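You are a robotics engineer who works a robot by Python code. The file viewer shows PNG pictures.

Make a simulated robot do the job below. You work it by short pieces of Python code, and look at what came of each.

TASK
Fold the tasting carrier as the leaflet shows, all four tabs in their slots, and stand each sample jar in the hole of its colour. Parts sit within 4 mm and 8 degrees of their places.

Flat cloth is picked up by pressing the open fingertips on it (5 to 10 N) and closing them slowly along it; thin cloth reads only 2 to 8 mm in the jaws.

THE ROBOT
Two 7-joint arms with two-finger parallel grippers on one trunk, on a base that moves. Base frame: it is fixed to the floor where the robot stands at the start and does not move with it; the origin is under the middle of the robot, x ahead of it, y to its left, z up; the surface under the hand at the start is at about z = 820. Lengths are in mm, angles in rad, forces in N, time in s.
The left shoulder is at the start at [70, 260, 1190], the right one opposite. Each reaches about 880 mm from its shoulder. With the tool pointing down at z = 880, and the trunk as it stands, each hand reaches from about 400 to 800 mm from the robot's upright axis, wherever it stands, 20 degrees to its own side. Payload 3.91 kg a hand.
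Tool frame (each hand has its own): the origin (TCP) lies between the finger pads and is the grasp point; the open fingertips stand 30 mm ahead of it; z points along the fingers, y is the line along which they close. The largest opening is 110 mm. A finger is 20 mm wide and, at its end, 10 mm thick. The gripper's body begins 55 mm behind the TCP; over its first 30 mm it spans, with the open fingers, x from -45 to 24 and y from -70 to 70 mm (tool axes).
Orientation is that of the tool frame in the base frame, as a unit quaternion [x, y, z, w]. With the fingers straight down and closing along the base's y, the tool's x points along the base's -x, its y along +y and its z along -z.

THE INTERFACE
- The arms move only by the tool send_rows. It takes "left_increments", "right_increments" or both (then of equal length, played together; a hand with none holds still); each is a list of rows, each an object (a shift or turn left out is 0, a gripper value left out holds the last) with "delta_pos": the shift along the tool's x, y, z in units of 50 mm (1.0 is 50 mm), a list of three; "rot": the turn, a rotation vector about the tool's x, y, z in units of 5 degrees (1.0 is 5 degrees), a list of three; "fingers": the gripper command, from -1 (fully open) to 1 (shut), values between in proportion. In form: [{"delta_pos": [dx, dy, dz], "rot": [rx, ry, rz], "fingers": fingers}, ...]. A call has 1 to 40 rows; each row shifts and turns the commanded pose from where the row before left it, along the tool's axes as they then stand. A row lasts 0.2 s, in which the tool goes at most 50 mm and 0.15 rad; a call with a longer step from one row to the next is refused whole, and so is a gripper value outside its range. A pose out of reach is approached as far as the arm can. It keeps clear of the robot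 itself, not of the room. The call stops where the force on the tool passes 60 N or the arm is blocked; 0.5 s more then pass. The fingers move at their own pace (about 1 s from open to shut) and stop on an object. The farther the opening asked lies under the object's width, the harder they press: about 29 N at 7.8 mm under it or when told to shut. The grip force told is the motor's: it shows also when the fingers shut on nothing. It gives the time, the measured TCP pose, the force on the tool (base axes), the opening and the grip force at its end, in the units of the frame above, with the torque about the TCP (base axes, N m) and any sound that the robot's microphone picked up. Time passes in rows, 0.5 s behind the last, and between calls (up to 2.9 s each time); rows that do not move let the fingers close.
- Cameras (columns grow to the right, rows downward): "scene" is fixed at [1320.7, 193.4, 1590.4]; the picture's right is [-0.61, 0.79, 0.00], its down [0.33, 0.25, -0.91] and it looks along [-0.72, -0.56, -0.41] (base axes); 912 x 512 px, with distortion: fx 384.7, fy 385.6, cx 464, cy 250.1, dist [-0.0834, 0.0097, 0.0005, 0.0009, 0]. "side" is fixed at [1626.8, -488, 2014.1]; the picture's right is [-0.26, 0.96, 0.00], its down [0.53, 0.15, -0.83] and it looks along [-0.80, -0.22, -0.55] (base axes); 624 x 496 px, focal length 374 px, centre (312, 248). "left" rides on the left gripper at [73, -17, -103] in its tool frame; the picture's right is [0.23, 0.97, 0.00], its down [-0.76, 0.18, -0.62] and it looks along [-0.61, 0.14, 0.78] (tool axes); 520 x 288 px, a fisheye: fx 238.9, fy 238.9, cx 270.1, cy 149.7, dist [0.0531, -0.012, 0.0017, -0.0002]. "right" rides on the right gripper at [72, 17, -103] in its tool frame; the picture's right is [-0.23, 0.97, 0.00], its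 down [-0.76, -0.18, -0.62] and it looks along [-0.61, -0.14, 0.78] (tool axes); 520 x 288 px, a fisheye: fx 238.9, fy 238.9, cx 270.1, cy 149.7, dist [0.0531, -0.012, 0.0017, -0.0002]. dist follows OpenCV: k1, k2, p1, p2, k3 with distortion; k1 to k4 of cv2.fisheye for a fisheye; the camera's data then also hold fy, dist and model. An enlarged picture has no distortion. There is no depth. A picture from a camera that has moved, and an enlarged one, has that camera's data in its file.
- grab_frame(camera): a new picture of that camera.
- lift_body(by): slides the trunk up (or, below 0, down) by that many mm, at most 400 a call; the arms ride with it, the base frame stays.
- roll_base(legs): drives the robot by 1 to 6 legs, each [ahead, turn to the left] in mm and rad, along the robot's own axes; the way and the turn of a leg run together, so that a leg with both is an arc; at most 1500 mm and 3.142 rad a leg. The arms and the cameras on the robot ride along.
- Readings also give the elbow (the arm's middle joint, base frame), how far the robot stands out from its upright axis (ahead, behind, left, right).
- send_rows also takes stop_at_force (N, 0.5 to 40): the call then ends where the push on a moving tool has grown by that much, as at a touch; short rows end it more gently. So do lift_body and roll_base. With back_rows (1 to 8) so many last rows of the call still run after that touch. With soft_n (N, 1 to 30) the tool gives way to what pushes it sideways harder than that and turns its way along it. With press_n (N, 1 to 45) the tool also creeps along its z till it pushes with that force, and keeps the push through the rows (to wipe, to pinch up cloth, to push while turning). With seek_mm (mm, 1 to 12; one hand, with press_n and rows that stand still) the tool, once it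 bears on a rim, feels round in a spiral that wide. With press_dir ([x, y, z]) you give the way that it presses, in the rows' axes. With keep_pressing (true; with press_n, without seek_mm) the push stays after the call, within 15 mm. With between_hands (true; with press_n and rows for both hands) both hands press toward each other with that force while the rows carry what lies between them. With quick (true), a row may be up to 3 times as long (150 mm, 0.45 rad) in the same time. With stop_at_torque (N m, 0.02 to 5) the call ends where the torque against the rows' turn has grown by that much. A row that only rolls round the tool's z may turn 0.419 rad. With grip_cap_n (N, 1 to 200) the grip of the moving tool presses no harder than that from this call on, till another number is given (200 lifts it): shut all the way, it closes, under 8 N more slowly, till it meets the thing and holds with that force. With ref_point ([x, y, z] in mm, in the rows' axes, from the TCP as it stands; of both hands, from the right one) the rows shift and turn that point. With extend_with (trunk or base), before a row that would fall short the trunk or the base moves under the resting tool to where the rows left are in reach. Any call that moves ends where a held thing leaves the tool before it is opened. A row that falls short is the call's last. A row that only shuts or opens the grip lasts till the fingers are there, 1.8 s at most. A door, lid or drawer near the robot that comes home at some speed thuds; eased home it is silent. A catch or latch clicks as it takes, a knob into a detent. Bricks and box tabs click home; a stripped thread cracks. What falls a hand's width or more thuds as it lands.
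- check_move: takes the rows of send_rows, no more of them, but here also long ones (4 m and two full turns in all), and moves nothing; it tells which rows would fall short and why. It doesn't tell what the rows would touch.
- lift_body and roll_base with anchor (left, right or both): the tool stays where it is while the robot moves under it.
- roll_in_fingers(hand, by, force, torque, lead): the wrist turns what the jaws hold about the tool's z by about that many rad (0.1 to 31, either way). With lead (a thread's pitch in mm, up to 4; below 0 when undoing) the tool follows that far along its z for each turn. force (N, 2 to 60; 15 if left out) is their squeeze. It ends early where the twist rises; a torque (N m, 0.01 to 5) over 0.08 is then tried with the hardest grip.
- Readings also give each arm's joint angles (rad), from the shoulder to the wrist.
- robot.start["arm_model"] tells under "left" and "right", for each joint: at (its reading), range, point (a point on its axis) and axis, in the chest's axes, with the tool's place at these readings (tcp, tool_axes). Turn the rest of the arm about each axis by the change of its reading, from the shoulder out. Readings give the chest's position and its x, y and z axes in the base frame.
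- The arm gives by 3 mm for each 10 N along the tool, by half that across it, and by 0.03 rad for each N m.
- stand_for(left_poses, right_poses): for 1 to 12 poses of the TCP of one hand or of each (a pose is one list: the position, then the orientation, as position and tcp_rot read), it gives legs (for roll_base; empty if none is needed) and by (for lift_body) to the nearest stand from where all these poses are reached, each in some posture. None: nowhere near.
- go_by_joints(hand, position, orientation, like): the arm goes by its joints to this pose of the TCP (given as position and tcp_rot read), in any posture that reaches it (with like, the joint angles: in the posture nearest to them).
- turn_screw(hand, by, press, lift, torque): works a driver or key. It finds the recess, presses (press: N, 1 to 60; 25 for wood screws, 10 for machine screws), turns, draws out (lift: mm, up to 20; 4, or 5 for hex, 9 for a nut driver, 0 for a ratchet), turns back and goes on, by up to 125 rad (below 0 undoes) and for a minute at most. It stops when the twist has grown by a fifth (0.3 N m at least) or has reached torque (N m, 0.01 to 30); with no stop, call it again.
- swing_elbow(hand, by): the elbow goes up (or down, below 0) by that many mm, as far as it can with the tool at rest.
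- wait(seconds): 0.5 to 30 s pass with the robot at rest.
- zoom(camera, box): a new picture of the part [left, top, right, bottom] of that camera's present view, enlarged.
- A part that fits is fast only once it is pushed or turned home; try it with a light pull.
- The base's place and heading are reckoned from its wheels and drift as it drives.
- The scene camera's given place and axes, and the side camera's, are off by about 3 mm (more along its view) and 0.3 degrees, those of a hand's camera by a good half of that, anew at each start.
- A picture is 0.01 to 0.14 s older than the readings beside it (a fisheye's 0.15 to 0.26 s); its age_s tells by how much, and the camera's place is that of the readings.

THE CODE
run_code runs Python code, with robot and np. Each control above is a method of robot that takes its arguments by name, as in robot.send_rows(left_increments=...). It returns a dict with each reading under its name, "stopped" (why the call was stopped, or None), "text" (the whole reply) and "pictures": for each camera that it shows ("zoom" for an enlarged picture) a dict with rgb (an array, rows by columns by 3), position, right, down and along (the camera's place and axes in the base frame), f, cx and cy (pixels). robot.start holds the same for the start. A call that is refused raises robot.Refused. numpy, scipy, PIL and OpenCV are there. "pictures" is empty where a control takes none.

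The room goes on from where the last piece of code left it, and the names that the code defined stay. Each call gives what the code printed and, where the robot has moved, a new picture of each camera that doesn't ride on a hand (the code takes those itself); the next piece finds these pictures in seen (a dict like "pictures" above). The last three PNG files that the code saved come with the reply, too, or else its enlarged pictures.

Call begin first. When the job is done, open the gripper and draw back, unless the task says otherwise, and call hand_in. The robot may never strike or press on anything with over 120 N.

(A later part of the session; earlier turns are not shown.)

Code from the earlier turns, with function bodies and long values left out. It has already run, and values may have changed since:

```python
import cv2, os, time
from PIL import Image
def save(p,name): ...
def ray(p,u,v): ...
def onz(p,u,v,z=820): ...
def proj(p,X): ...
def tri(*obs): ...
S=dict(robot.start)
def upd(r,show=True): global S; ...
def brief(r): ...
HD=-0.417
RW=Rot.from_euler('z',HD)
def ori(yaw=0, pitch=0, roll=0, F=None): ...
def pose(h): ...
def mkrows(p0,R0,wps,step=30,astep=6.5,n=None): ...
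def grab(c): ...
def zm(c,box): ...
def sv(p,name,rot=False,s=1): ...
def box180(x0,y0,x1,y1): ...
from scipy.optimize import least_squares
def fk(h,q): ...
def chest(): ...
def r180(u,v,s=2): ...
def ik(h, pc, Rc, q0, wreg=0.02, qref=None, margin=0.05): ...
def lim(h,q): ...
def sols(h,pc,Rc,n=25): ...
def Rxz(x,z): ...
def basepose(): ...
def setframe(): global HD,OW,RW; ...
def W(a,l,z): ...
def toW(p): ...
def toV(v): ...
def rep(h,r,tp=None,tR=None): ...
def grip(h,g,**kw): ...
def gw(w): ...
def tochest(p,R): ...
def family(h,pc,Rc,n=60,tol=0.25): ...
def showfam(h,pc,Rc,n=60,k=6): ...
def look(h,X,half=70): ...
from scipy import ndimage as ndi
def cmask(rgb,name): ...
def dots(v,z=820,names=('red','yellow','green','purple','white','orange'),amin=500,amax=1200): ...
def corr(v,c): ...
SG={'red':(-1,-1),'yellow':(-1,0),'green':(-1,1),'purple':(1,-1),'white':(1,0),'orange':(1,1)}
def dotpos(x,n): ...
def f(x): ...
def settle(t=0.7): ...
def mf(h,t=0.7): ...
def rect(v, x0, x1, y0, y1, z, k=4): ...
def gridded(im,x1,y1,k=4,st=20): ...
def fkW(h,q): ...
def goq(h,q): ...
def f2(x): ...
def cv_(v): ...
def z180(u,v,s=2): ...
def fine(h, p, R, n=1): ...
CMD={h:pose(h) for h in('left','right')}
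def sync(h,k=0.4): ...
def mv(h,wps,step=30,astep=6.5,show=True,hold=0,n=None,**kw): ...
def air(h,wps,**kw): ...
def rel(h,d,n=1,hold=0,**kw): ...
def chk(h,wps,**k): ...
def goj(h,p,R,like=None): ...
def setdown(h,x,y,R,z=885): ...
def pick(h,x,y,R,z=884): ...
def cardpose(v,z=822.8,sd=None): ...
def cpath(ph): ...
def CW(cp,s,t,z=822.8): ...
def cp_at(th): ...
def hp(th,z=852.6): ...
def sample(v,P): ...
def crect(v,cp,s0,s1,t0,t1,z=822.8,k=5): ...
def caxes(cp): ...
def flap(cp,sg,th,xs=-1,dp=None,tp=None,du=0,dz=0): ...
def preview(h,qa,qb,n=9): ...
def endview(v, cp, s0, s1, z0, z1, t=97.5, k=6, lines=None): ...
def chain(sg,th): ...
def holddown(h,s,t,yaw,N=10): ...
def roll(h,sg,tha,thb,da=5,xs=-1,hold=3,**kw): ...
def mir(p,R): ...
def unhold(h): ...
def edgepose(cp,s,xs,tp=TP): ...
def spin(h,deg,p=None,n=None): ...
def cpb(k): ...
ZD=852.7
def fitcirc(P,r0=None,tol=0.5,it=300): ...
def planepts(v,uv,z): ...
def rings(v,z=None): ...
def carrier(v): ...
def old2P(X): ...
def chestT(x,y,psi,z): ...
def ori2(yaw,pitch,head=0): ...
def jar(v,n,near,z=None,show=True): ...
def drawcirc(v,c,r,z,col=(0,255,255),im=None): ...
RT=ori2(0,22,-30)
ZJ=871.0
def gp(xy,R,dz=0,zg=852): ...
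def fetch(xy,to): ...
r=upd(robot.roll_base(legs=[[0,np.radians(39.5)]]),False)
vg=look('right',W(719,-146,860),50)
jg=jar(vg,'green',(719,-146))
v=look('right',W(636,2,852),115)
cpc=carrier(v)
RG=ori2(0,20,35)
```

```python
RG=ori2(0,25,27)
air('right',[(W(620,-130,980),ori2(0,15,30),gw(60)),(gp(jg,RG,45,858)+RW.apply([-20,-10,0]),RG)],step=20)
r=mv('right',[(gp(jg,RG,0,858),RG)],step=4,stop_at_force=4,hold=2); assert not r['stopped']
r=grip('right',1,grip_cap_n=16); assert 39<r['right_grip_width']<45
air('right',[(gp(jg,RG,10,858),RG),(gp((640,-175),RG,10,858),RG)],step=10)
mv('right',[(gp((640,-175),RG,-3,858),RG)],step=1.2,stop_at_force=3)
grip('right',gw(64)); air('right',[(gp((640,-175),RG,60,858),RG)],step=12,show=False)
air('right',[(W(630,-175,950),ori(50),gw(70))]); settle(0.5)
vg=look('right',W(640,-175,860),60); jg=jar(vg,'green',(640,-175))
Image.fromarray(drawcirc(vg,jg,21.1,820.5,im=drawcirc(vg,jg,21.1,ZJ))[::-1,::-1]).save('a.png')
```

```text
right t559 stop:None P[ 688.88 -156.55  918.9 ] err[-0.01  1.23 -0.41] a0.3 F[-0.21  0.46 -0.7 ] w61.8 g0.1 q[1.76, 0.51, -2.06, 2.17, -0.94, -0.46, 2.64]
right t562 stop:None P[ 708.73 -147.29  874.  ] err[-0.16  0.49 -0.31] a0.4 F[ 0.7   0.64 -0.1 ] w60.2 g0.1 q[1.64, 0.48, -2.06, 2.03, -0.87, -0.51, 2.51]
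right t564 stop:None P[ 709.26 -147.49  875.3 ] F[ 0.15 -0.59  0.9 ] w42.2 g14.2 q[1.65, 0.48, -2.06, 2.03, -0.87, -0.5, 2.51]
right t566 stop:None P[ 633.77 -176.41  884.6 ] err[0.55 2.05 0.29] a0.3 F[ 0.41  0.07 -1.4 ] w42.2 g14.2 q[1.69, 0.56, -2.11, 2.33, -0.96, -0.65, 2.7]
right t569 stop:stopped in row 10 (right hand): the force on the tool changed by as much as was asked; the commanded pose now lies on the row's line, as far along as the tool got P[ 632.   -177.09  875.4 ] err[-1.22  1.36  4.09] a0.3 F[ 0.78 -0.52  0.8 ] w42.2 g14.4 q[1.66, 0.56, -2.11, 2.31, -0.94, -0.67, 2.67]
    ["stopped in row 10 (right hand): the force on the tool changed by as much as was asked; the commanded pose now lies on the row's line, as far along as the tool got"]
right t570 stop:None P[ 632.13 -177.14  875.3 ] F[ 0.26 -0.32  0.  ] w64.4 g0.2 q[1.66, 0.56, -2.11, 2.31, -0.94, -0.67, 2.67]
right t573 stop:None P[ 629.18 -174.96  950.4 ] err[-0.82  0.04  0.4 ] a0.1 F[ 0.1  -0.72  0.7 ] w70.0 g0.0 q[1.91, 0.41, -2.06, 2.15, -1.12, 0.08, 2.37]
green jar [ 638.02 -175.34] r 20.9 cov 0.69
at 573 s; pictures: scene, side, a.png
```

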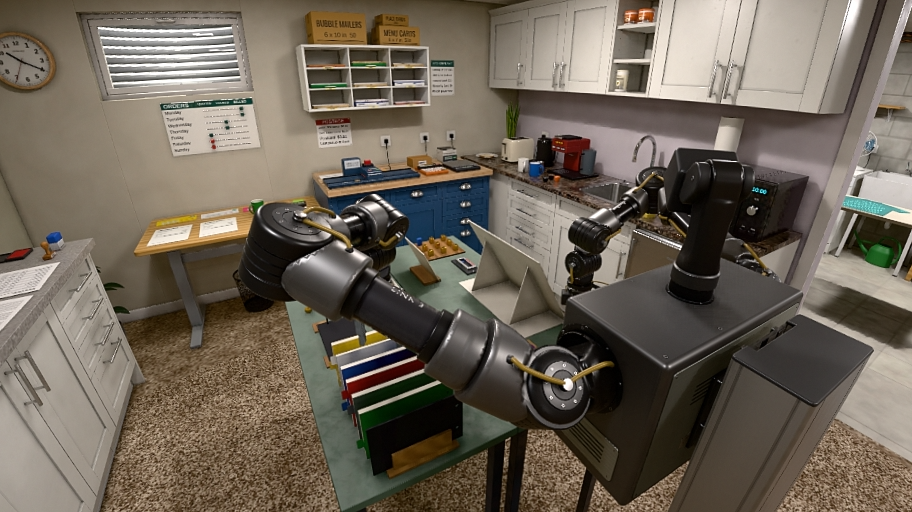

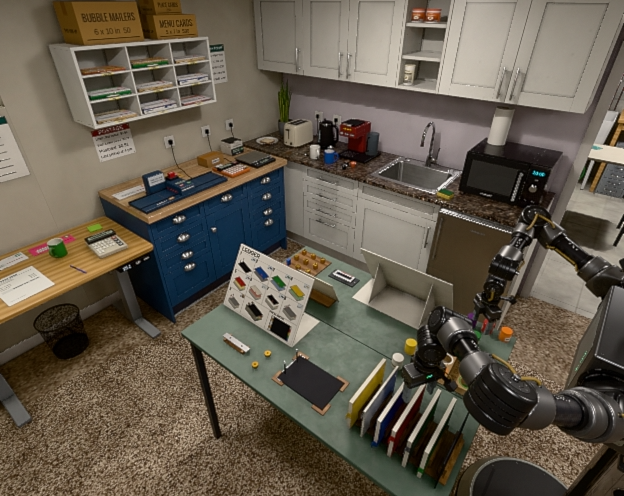

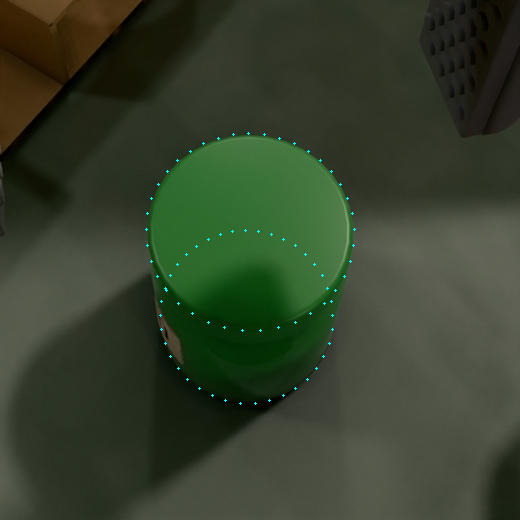

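```python
ZG={}
def hole(cpc,n): return toW(CW(cpc,SG[n][0]*50.5,SG[n][1]*61.7))[:2]
def pick2(h,n,xy,R,w=64):
    air(h,[(W(xy[0],xy[1],935),R,gw(w))],show=False)
    r=mv(h,[(W(xy[0],xy[1],886),R)],step=5,stop_at_force=5,hold=2); assert not r['stopped']
    r=grip(h,1,grip_cap_n=15); assert 39<r[h+'_grip_width']<45
    z1=toW(pose(h)[0])[2]; settle(0.5); ZG[h]=(z1+toW(pose(h)[0])[2]+886)/3
    air(h,[(W(xy[0],xy[1],960),R)],step=15,show=False)
def over(h,n,R,via=()):
    t=hole(cpc,n)
    air(h,list(via)+[(W(t[0],t[1],960),R)],step=22,astep=6,show=False)
    air(h,[(W(t[0],t[1],ZG[h]+39),R)],step=10)
def aim(h,n,name='a.png'):
    global cpc
    settle(0.6); P=toW(pose(h)[0]); zt=P[2]-(ZG[h]-ZJ)
    v=look(h,W(P[0],P[1],870),125); c2=carrier(v)
    j=jar(v,n,P[:2],zt); t=hole(c2 if c2 else cpc,n)
    im=drawcirc(v,j,21.1,zt); im=drawcirc(v,j,21.1,zt-50.5,im=im); im=drawcirc(v,t,23.4,ZD,(255,0,255),im)
    Image.fromarray(im[::-1,::-1]).resize((1040,1040),Image.LANCZOS).save(name)
    print('tcp',P,'jar-tcp',j-P[:2],'hole-jar',t-j)
    if c2: cpc=c2
    return t-j
pick2('right','green',jg,ori(50))
over('right','green',ori(93))
d=aim('right','green')
```

```text
right t577 stop:None P[ 638.22 -176.05  886.5 ] err[ 0.2  -0.71  0.5 ] a0.1 F[-0.35 -0.93  0.2 ] w63.7 g0.1 q[1.78, 0.38, -2.13, 2.05, -1.06, -0.03, 2.3]
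right t578 stop:None P[ 638.47 -177.58  885.3 ] F[ 0.22 -0.01 -0.3 ] w42.0 g14.7 q[1.78, 0.39, -2.13, 2.05, -1.06, -0.04, 2.3]
right t585 stop:None P[581.54  62.06 923.4 ] err[-0.77  0.63 -1.13] a0.4 F[-0.16  0.36 -0.1 ] w42.0 g14.1 q[1.86, -0.23, -1.97, 1.82, -1.06, 0.16, 1.98]
carrier [635.49   1.08] heading 3.43 scale 0.988 {'yellow': ([585.1, -1.5], 28.6), 'green': ([581.5, 59.5], 28.1), 'orange': ([681.7, 65.5], 28.7)}
green jar [583.84  59.25] r 21.6 cov 0.47
tcp [581.8   61.96 923.5 ] jar-tcp [ 2.04 -2.71] hole-jar [-2.45  0.4 ]
at 586 s; pictures: scene, side, a.png
```

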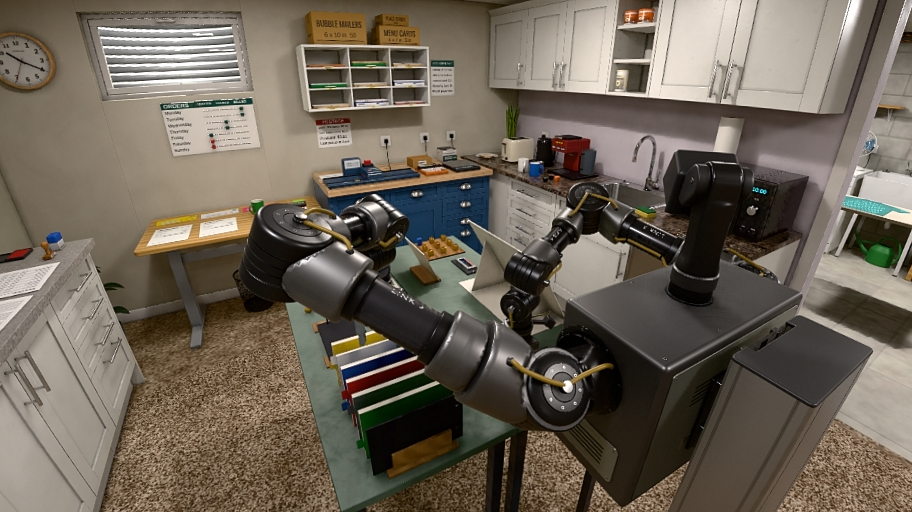

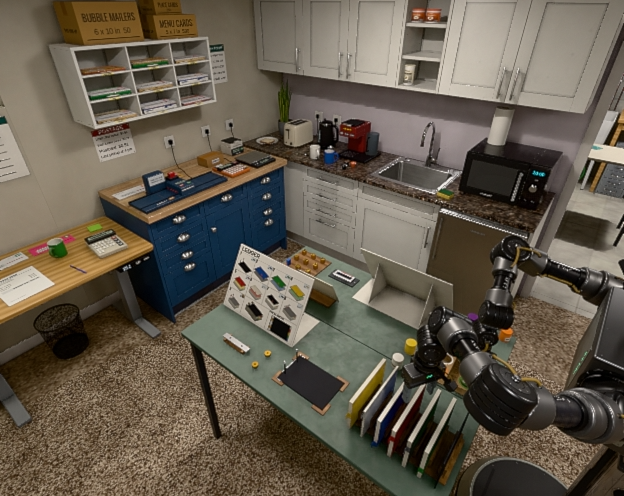

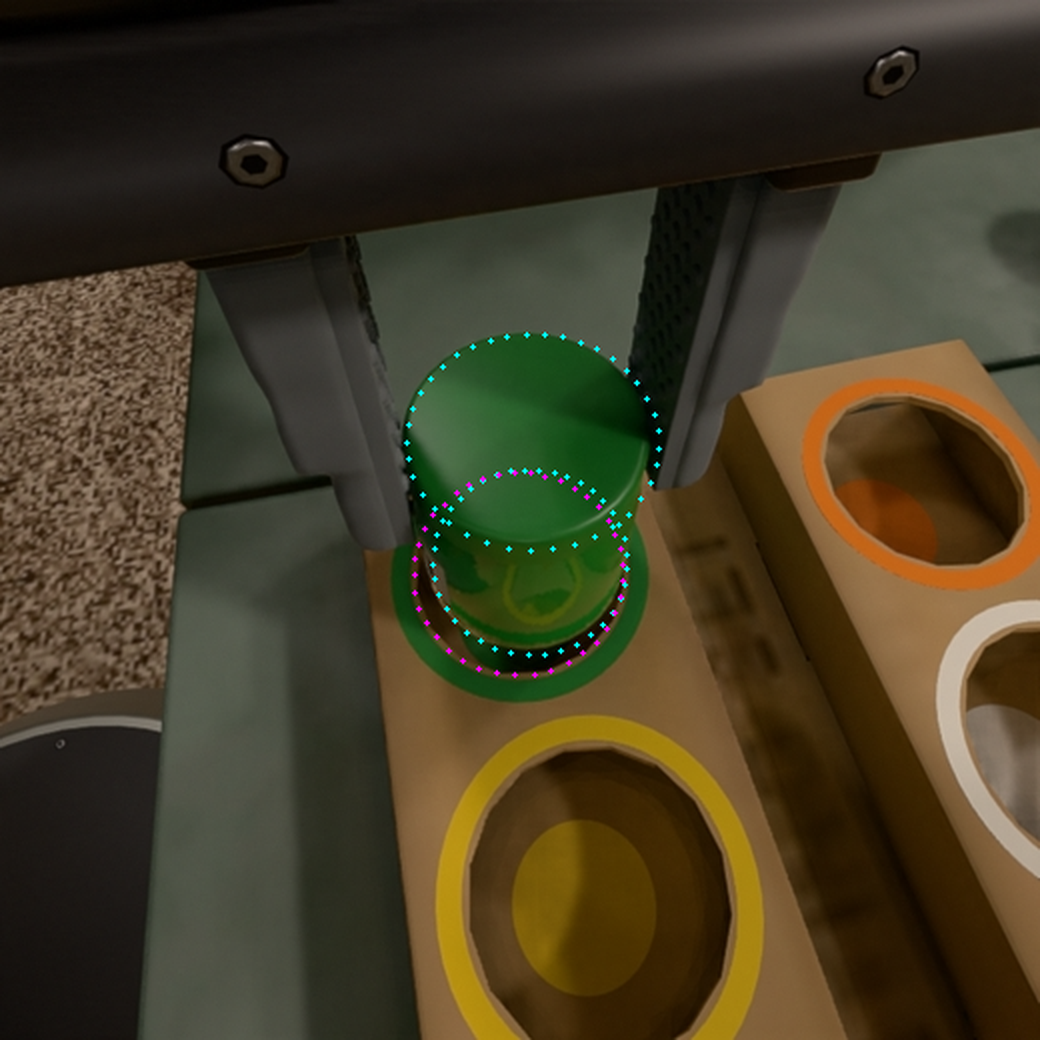

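```python
def lower(h,d):
    rel(h,[d[0],d[1],0],1,1)
    p,R=CMD[h]; P=toW(p)
    r=mv(h,[(W(P[0],P[1],ZG[h]+26),R)],step=1.5,stop_at_force=3,show=False)
    if r['stopped']: print('RIM CONTACT'); return False
    r=mv(h,[(W(P[0],P[1],ZG[h]+9),R)],step=3,stop_at_force=3,show=False)
    if r['stopped']: print('EARLY CONTACT'); return False
    r=mv(h,[(W(P[0],P[1],ZG[h]-2.5),R)],step=1.2,stop_at_force=3)
    z=toW(pose(h)[0])[2]; print('seated dz',round(z-ZG[h],1),'(expected 2.5)')
    return bool(r['stopped']) and z-ZG[h]<5.5
def letgo(h):
    grip(h,gw(56)); p,R=CMD[h]; P=toW(p); air(h,[(W(P[0],P[1],950),R)],step=10,show=False)
ok=lower('right',(-1.2,-0.4))
if ok: letgo('right')
settle(0.5); v=look('right',W(585,60,860),120); sv(v,'a.png',True,2)
```

```text
right t592 stop:stopped in row 8 (right hand): the force on the tool changed by as much as was asked; the commanded pose now lies on the row's line, as far along as the tool got P[580.44  61.57 889.5 ] err[-0.36  0.28  6.47] a0.1 F[-0.1  -0.26  0.1 ] w42.0 g14.2 q[1.78, -0.25, -2.02, 1.78, -1.05, 0.1, 1.96]
    ["stopped in row 8 (right hand): the force on the tool changed by as much as was asked; the commanded pose now lies on the row's line, as far along as the tool got"]
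seated dz 4.0 (expected 2.5)
right t593 stop:None P[580.64  61.87 889.3 ] F[-0.2   0.68 -0.1 ] w56.1 g0.0 q[1.78, -0.25, -2.02, 1.78, -1.05, 0.1, 1.96]
at 595 s; pictures: scene, side, a.png
```

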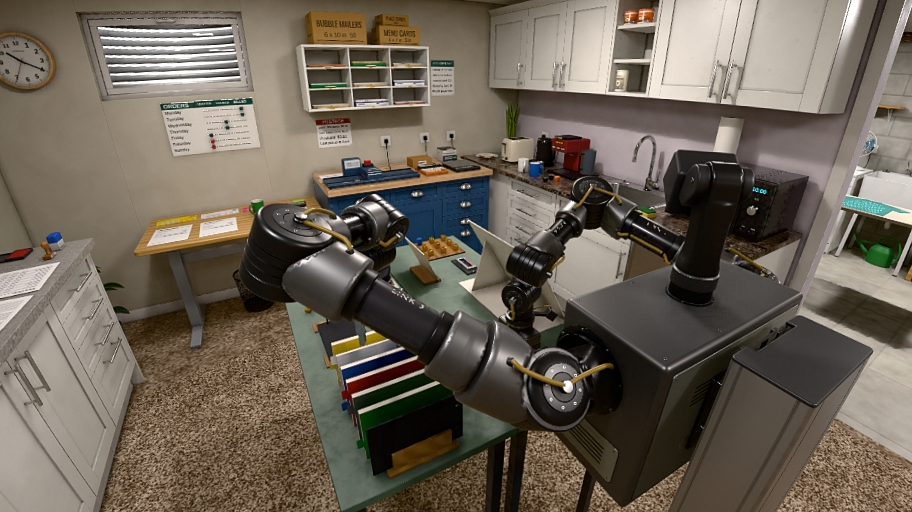

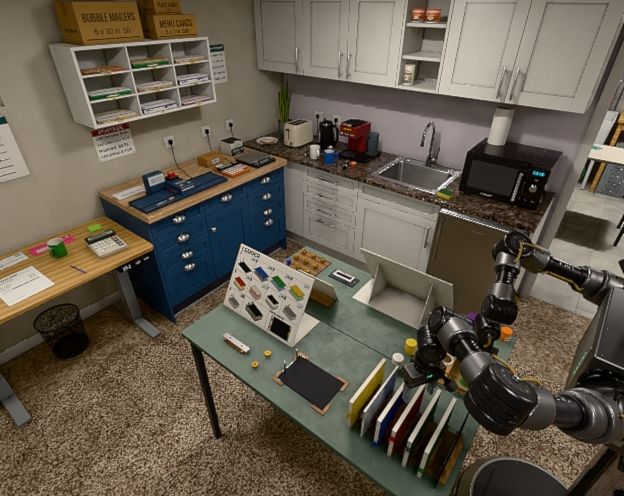

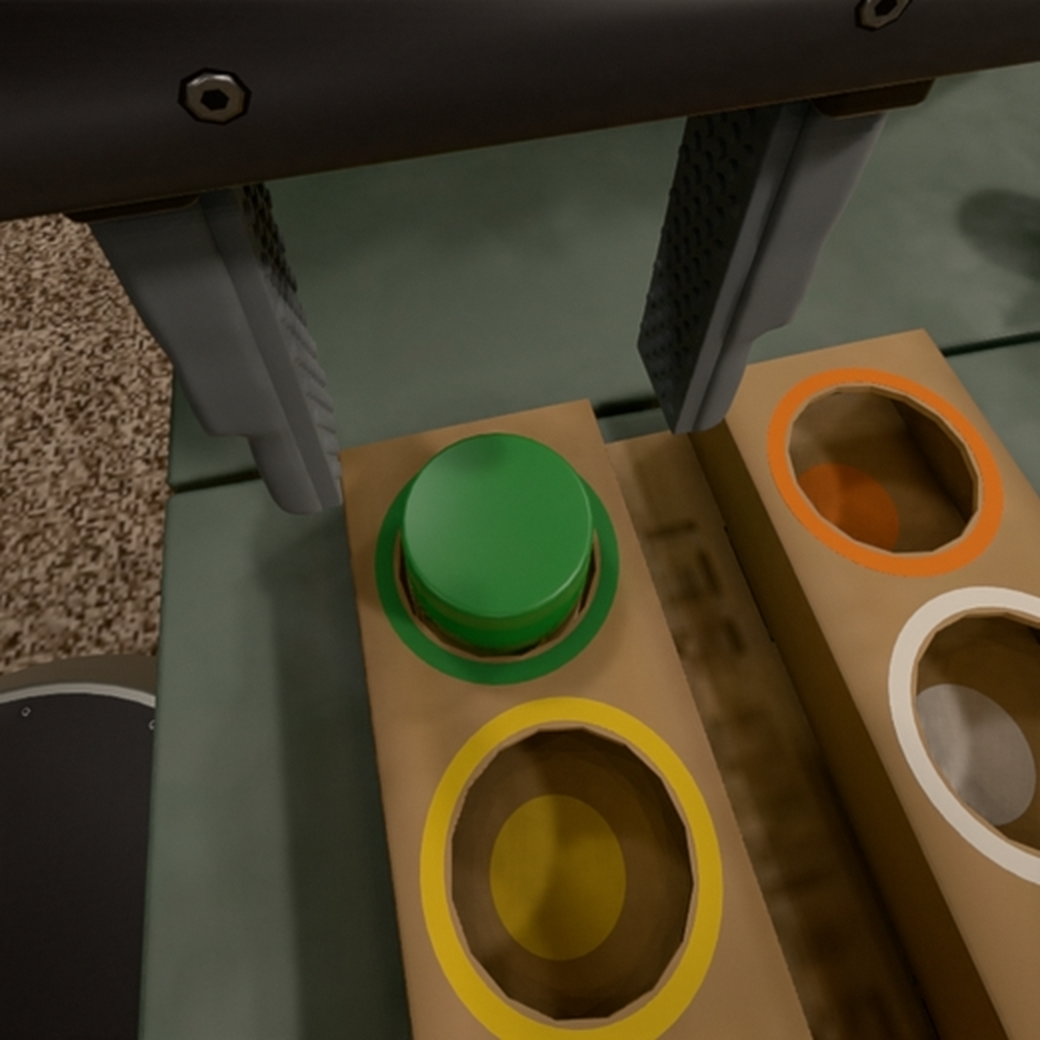

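```python
def jar(v,n,near,z=None,show=True,rr=(20.5,21.4)):
    z=ZJ if z is None else z
    w=cv_(v); rgb=np.asarray(v['rgb']).astype('uint8'); hsv=cv2.cvtColor(rgb,cv2.COLOR_RGB2HSV).astype(float); H=hsv[...,0]*2
    m={'white':(hsv[...,1]<75)&(hsv[...,2]>140)&(rgb[...,0].astype(int)>rgb[...,1].astype(int)),'purple':(H>265)&(H<330)&(hsv[...,1]>50),'orange':(H>12)&(H<34)&(hsv[...,1]>160),
       'red':((H<12)|(H>345))&(hsv[...,1]>100),'yellow':(H>41)&(H<62)&(hsv[...,1]>130),'green':(H>95)&(H<150)&(hsv[...,1]>90)}[n]
    m=ndi.binary_fill_holes(ndi.binary_opening(m,iterations=1))
    cs,_=cv2.findContours(m.astype('uint8'),cv2.RETR_EXTERNAL,cv2.CHAIN_APPROX_NONE)
    P=np.vstack([planepts(w,c[:,0,:].astype(float),z) for c in cs if len(c)>60])
    P=P[np.linalg.norm(P-np.array(near),axis=1)<36]
    # keep the half of the outline that faces away from the camera (the lid's far rim)
    d=np.array(near)-toW(w['position'])[:2]; d/=np.linalg.norm(d)
    Q=P[(P-np.array(near))@d>-3]
    c=fitcirc(Q,rr,tol=0.3,it=800)[0]
    for i in range(3):
        k=np.abs(np.linalg.norm(Q-c,axis=1)-20.9)<0.5
        c=least_squares(lambda c:np.linalg.norm(Q[k]-c,axis=1)-20.9,c).x
    if show: print(n,'jar',c,'inliers',int(k.sum()),'of',len(Q))
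    return c
def find(h,n,xy,R,name='b.png'):
    air(h,[(W(xy[0],xy[1],950),R,gw(72))],show=False); settle(0.5)
    v=look(h,W(xy[0],xy[1],860),55); j=jar(v,n,xy)
    Image.fromarray(drawcirc(v,j,21.1,820.5,im=drawcirc(v,j,21.1,ZJ))[::-1,::-1]).save(name); return j
air('right',[(W(590,-120,990),ori(70)),(W(600,-280,990),ori(40),gw(72))])
air('left',[(W(700,220,1070),ori(-60)),(W(790,80,1000),ori(-87))])
jy=find('left','yellow',(821,37),ori(-87))
pick2('left','yellow',jy,ori(-87))
over('left','yellow',ori(-87))
d=aim('left','yellow')
```

```text
right t599 stop:None P[ 600.52 -280.41  992.2 ] err[ 0.52 -0.41  2.2 ] a0.2 F[-0.44  0.24 -0.3 ] w72.2 g0.0 q[2.05, 0.74, -2.06, 2.32, -1.22, 0.16, 2.38]
left t602 stop:None P[ 790.52   78.66 1000.8 ] err[ 0.52 -1.34  0.8 ] a0.2 F[-0.44 -0.97  0.4 ] w70.3 g0.1 q[1.98, 0.03, -2.21, 1.36, -1.04, 0.53, 1.4]
yellow jar [819.93  31.77] inliers 361 of 361
left t607 stop:None P[821.48  32.28 884.8 ] err[ 1.55  0.51 -1.2 ] a0.2 F[-0.42  0.69  0.  ] w64.3 g0.2 q[1.69, -0.16, -2.25, 0.93, -1.05, 0.49, 1.24]
left t609 stop:None P[820.81  31.32 886.9 ] F[-0.41 -0.07  1.4 ] w41.8 g13.4 q[1.69, -0.16, -2.25, 0.93, -1.05, 0.5, 1.24]
left t616 stop:None P[586.25  -0.08 925.6 ] err[1.16 1.86 0.  ] a0.2 F[-0.51  0.65 -0.8 ] w41.8 g13.5 q[1.77, -0.04, -1.88, 1.97, -1.2, 0.06, 2.05]
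carrier [635.24   0.9 ] heading 3.26 scale 1.001 {'yellow': ([584.6, -2.1], 29.0), 'green': ([580.9, 59.9], 28.6), 'purple': ([689.6, -58.0], 28.1), 'white': ([685.8, 3.8], 28.9)}
yellow jar [585.96  -1.7 ] inliers 124 of 228
tcp [586.24  -0.3  925.1 ] jar-tcp [-0.28 -1.4 ] hole-jar [-1.14 -0.28]
at 616 s; pictures: scene, side, b.png, a.png
```

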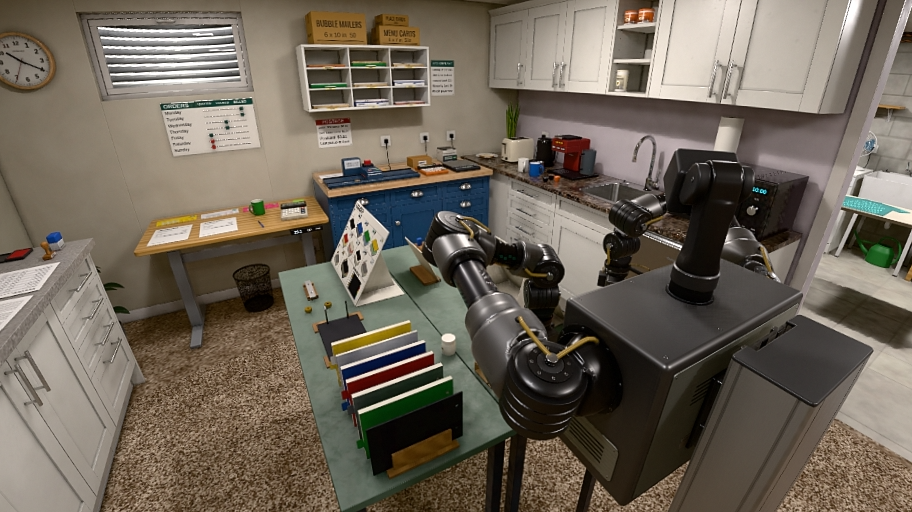

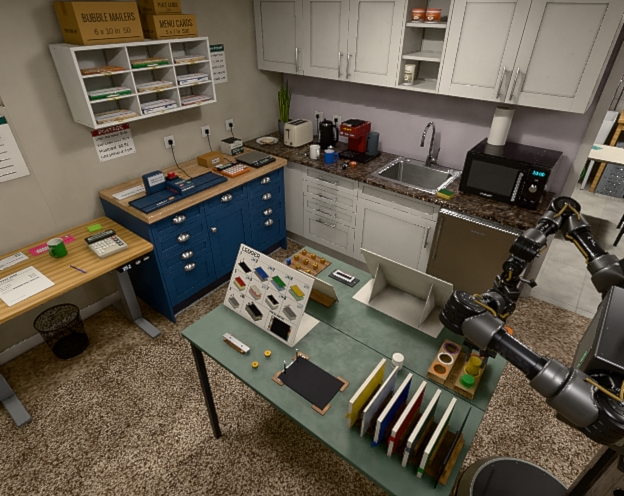

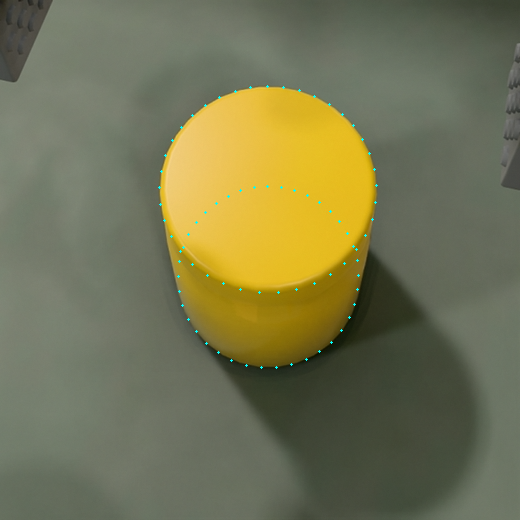

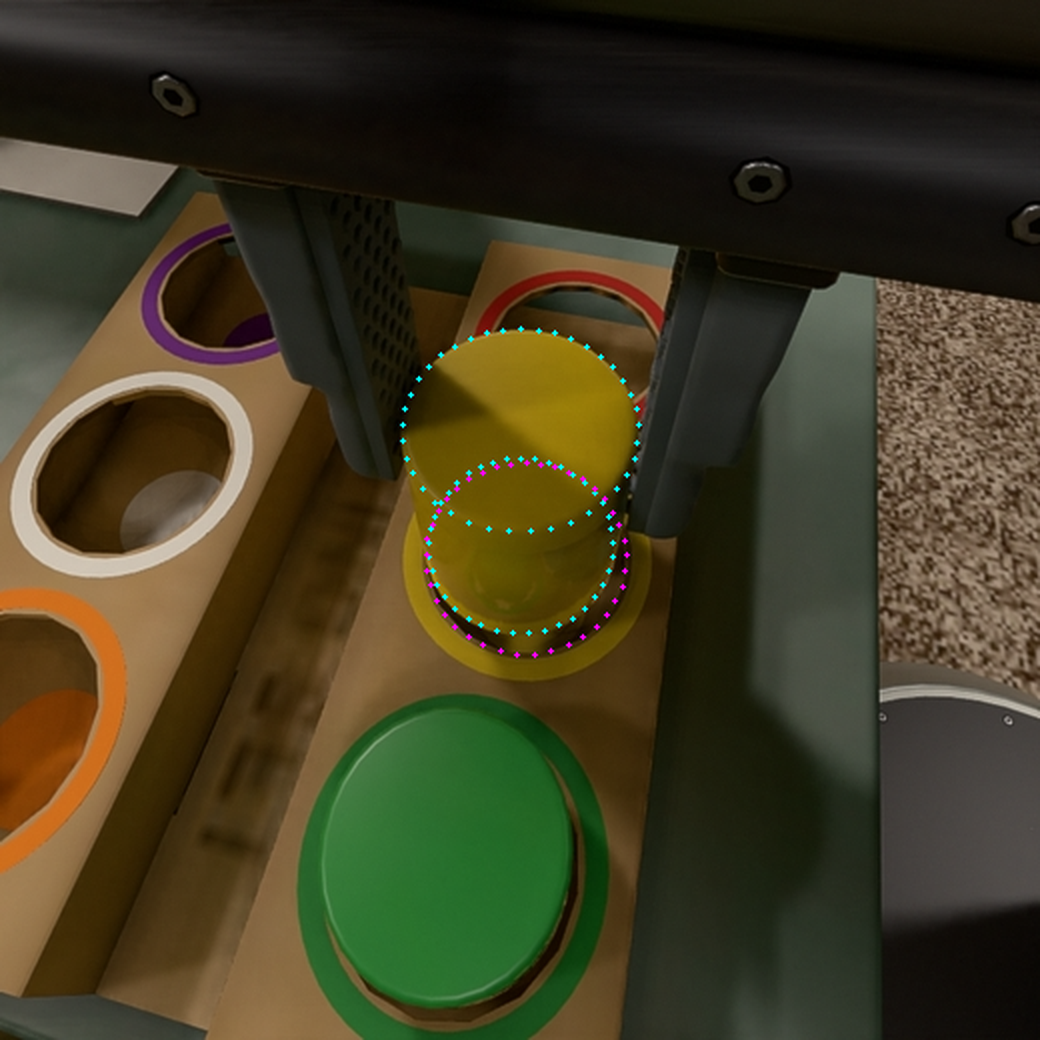

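```python
ok=lower('left',d); assert ok
letgo('left'); air('left',[(W(620,60,1000),ori(-87)),(W(660,200,1060),ori(-87)),(W(680,330,1080),ori(-70),gw(72))],show=False)
jr=find('right','red',(616,-278),ori(35))
pick2('right','red',jr,ori(35))
over('right','red',ori(93))
d=aim('right','red')
```

```text
left t623 stop:stopped in row 8 (left hand): the force on the tool changed by as much as was asked; the commanded pose now lies on the row's line, as far along as the tool got P[584.93  -2.76 888.9 ] err[ 0.52 -1.28  4.8 ] a0.2 F[-1.34  1.04  0.8 ] w41.8 g13.6 q[1.69, -0.06, -1.93, 1.93, -1.18, -0.01, 2.02]
    ["stopped in row 8 (left hand): the force on the tool changed by as much as was asked; the commanded pose now lies on the row's line, as far along as the tool got"]
seated dz 2.3 (expected 2.5)
left t624 stop:None P[585.06  -2.81 888.7 ] F[-0.61 -0.6   0.1 ] w56.1 g0.1 q[1.69, -0.06, -1.93, 1.93, -1.18, -0.01, 2.02]
red jar [ 614.42 -281.  ] inliers 308 of 308
right t635 stop:None P[ 614.82 -280.77  885.5 ] err[ 0.4   0.23 -0.5 ] a0.4 F[-0.88  0.26 -0.6 ] w64.3 g0.2 q[1.79, 0.69, -2.16, 2.17, -1.11, -0.11, 2.36]
right t636 stop:None P[ 615.47 -280.26  886.3 ] F[ 0.06 -0.63  0.3 ] w42.0 g14.1 q[1.79, 0.69, -2.16, 2.17, -1.11, -0.11, 2.36]
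right t642 stop:None P[588.81 -63.3  926.1 ] err[0.48 0.28 0.9 ] a0.3 F[-0.29  0.64 -2.2 ] w42.0 g13.7 q[1.84, 0.09, -1.98, 2.11, -1.11, 0.04, 1.92]
carrier [648.18  15.88] heading -11.53 scale 0.900 {'red': ([594.7, -29.1], 31.0), 'purple': ([689.2, -58.0], 28.2), 'white': ([685.7, 3.6], 28.4)}
red jar [588.64 -65.  ] inliers 133 of 190
tcp [588.72 -63.34 926.4 ] jar-tcp [-0.08 -1.67] hole-jar [-2.28 30.53]
at 643 s; pictures: scene, side, b.png, a.png
```

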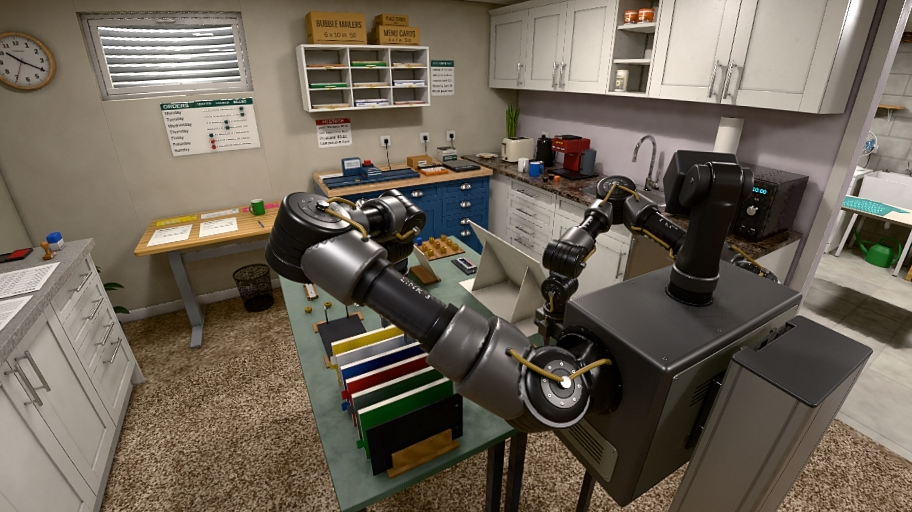

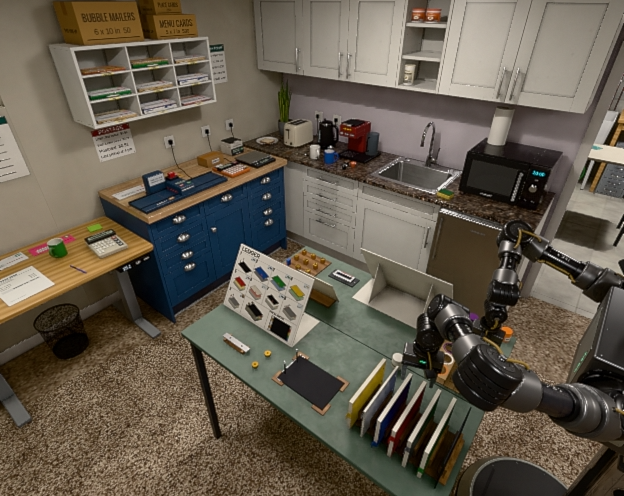

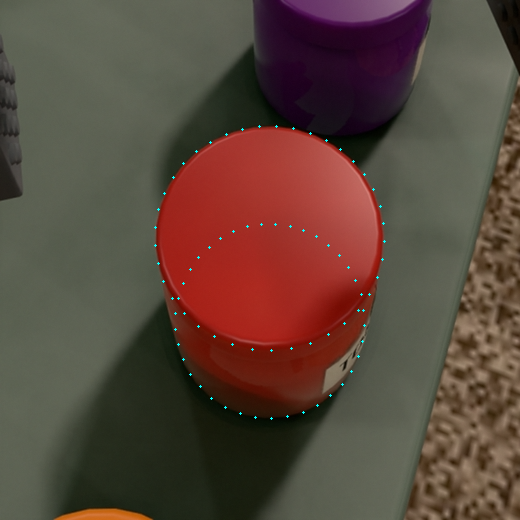

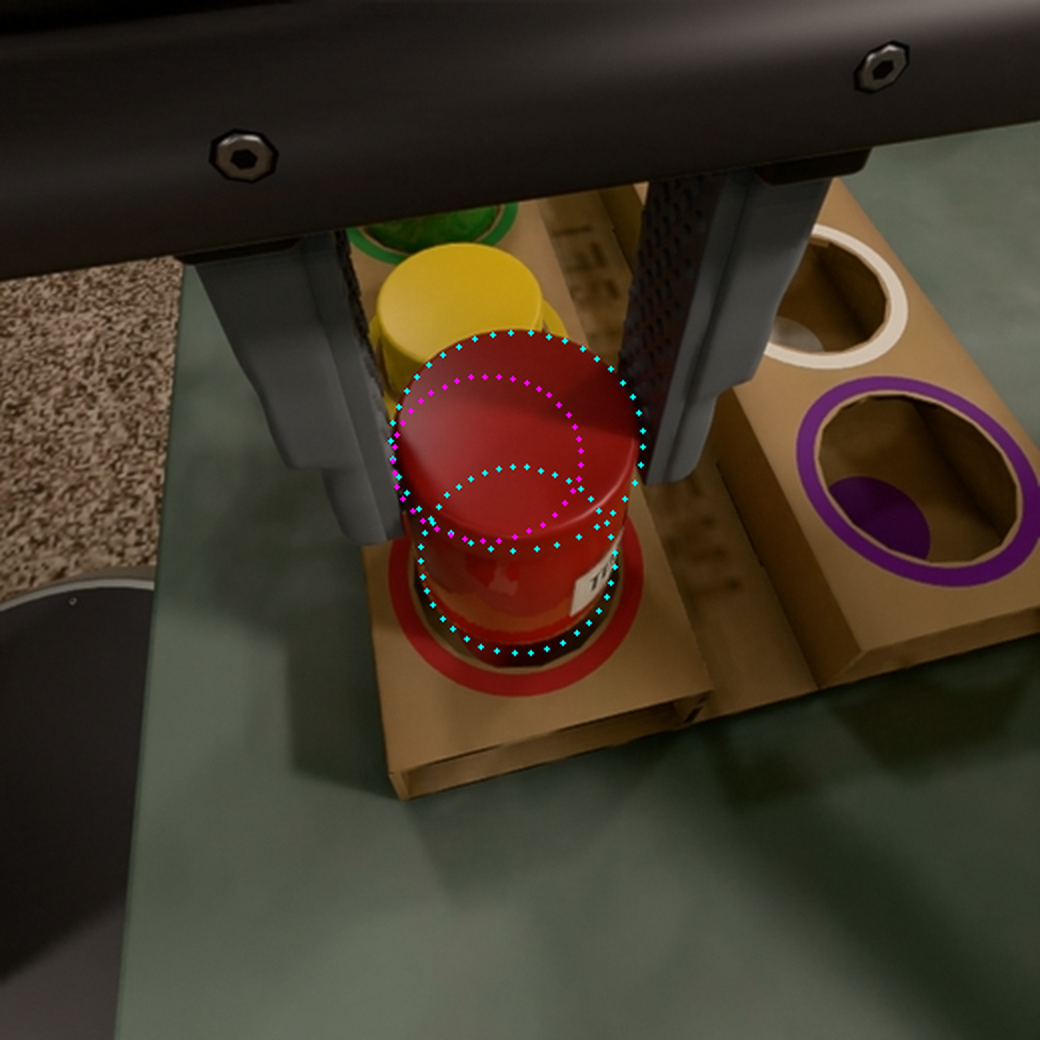

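```python
cpc=(np.array([635.3,0.9]),3.26)
def rings(v,z=None):
    z=ZD if z is None else z
    w=cv_(v); out={}
    for n in SG:
        m=ndi.binary_opening(cmask(v['rgb'],n),iterations=1)
        cs,_=cv2.findContours(m.astype('uint8'),cv2.RETR_EXTERNAL,cv2.CHAIN_APPROX_NONE)
        cs=[c for c in cs if len(c)>50]
        if not cs: continue
        P=np.vstack([planepts(w,c[:,0,:].astype(float),z) for c in cs]); e=hole(cpc,n)
        P=P[np.abs(np.linalg.norm(P-e,axis=1)-28.5)<4.5]
        if len(P)<80: continue
        ft=fitcirc(P,(27.6,29.4),tol=0.4)
        if ft and ft[2]>0.45 and np.linalg.norm(ft[0]-e)<5 and 27.5<ft[1]<29.5: out[n]=ft
    return out
d=aim('right','red'); assert np.linalg.norm(d)<3
ok=lower('right',d*np.array([1,0.6])); assert ok
letgo('right'); settle(0.5); v=look('right',W(600,-20,860),120); sv(v,'b.png',True,2)
```

```text
carrier [635.14   0.69] heading 3.29 scale 0.993 {'red': ([588.5, -63.7], 28.2), 'purple': ([689.0, -58.1], 28.2), 'white': ([685.7, 3.5], 28.3)}
red jar [588.64 -64.98] inliers 132 of 187
tcp [588.81 -63.3  926.4 ] jar-tcp [-0.17 -1.68] hole-jar [-0.38  1.17]
right t650 stop:stopped in row 9 (right hand): the force on the tool changed by as much as was asked; the commanded pose now lies on the row's line, as far along as the tool got P[587.14 -62.51 889.  ] err[-1.    0.25  5.3 ] a0.2 F[-0.91 -0.41  0.6 ] w42.0 g13.2 q[1.76, 0.08, -2.03, 2.08, -1.1, -0.04, 1.88]
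    ["stopped in row 9 (right hand): the force on the tool changed by as much as was asked; the commanded pose now lies on the row's line, as far along as the tool got"]
seated dz 2.8 (expected 2.5)
right t651 stop:None P[587.28 -62.34 888.8 ] F[-0.19 -0.31  0.6 ] w55.8 g0.1 q[1.76, 0.08, -2.03, 2.08, -1.1, -0.04, 1.88]
at 653 s; pictures: scene, side, a.png, b.png
```

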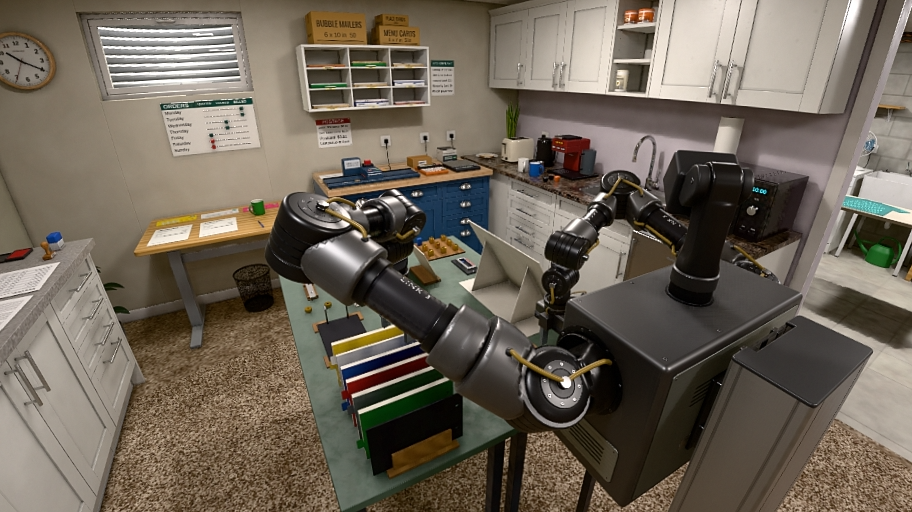

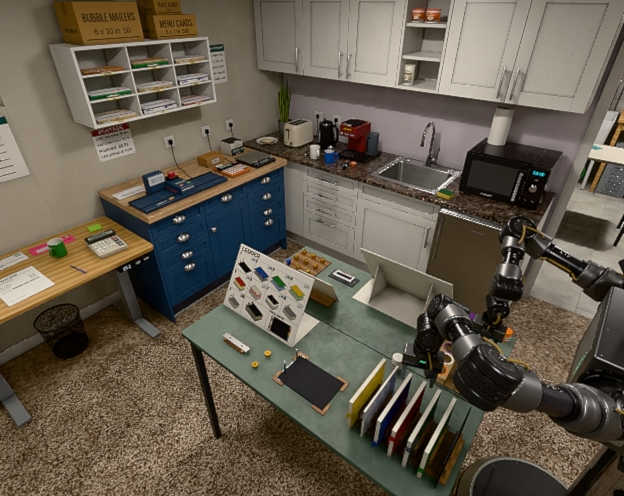

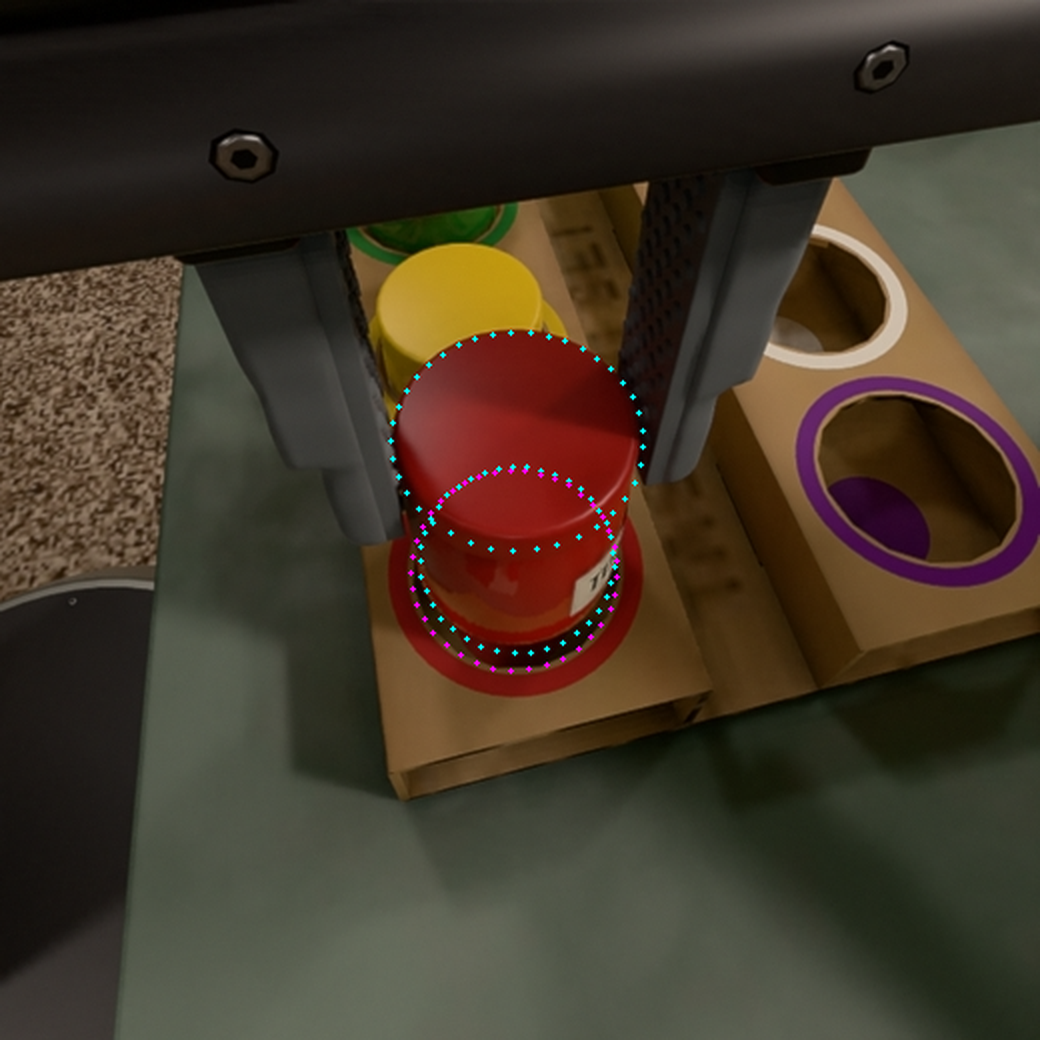

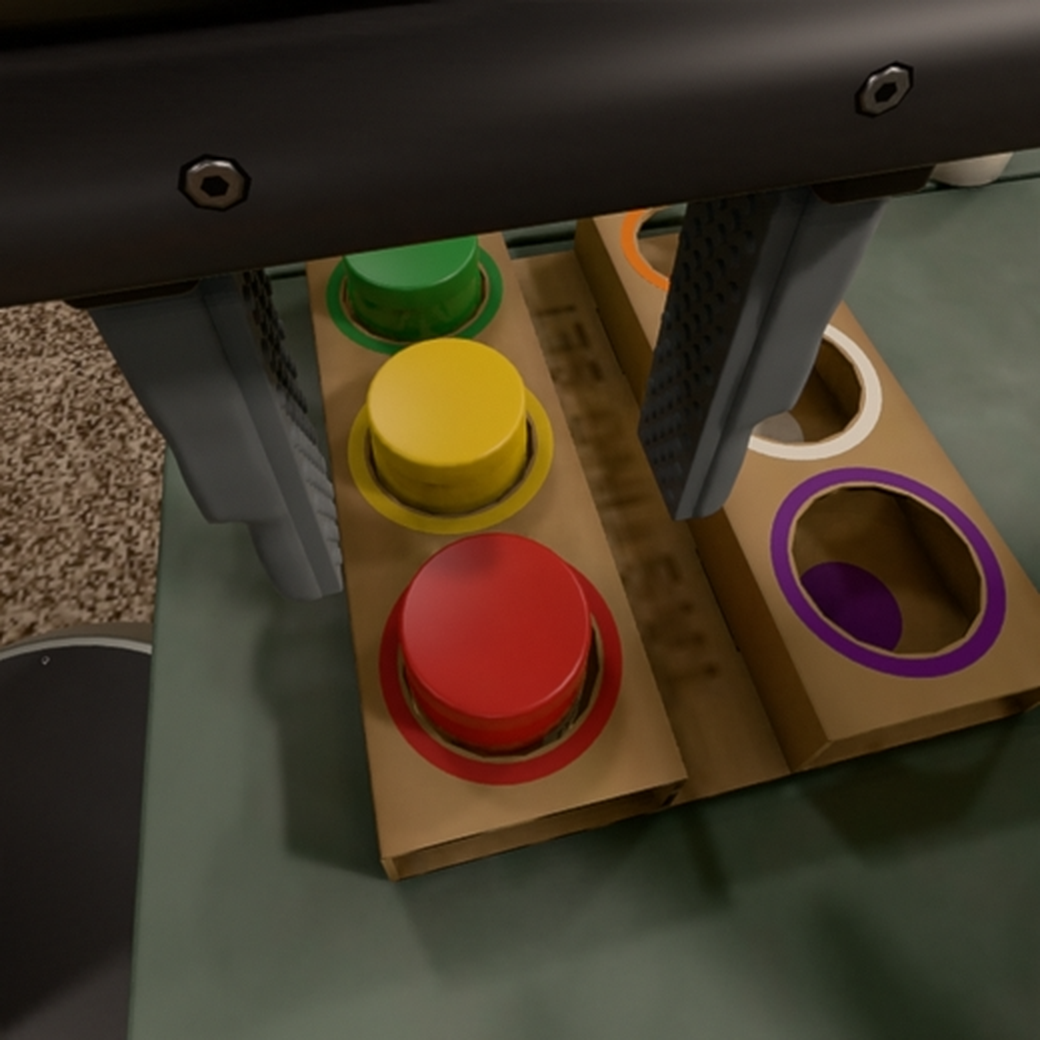

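```python
for n in('orange','purple'):
    t=hole(cpc,n)
    for z in(960,888):
        q,e,a=ik('right',*tochest(W(t[0],t[1],z),ori(93)),S['right_joint angles']); pts=fkW('right',q)[2]
        seg=np.array([pts[3]+(pts[4]-pts[3])*k for k in np.linspace(0,1,10)]+pts[5:])
        print(n,z,[x.round() for x in pts[3:6]],'gap to leaflet corner',np.linalg.norm(seg-np.array([770,-138,1085]),axis=1).min().round())
air('right',[(W(570,-200,965),ori(60),gw(72))],show=False)
jo=find('right','orange',(545,-281),ori(45))
pick2('right','orange',jo,ori(45))
over('right','orange',ori(93),via=[(W(600,-120,962),ori(75))])
d=aim('right','orange')
```

```text
orange 960 [array([ 615., -152., 1309.]), array([ 655.,   62., 1223.]), array([ 682.,   65., 1150.])] gap to leaflet corner 222.0
orange 888 [array([ 624., -143., 1257.]), array([ 662.,   63., 1153.]), array([ 682.,   65., 1078.])] gap to leaflet corner 200.0
purple 960 [array([ 629., -271., 1316.]), array([ 670.,  -59., 1225.]), array([ 689.,  -58., 1150.])] gap to leaflet corner 114.0
purple 888 [array([ 641., -261., 1265.]), array([ 679.,  -58., 1155.]), array([ 689.,  -58., 1078.])] gap to leaflet corner 114.0
orange jar [ 543.99 -280.05] inliers 332 of 332
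right t660 stop:None P[ 543.09 -281.46  887.5 ] err[-0.9  -1.41  1.5 ] a0.1 F[0.52 0.78 0.2 ] w64.0 g0.0 q[1.77, 0.73, -2.15, 2.43, -1.15, -0.23, 2.39]
right t662 stop:None P[ 542.8  -281.04  887.7 ] F[ 0.79 -0.3   0.1 ] w42.3 g13.9 q[1.76, 0.73, -2.15, 2.43, -1.15, -0.23, 2.39]
right t670 stop:None P[680.76  65.25 925.7 ] err[-1.25  0.07 -0.43] a0.1 F[-0.07 -0.58 -1.1 ] w42.3 g13.4 q[1.87, -0.25, -2.11, 1.47, -0.98, 0.35, 1.68]
carrier [636.43   2.81] heading 3.10 scale 0.994 {'green': ([582.9, 61.7], 28.3), 'white': ([687.0, 5.6], 28.6), 'orange': ([683.4, 67.2], 29.1)}
orange jar [682.35  66.8 ] inliers 146 of 247
tcp [680.76  65.25 925.8 ] jar-tcp [1.58 1.55] hole-jar [1.17 0.35]
at 671 s; pictures: scene, side, b.png, a.png
```

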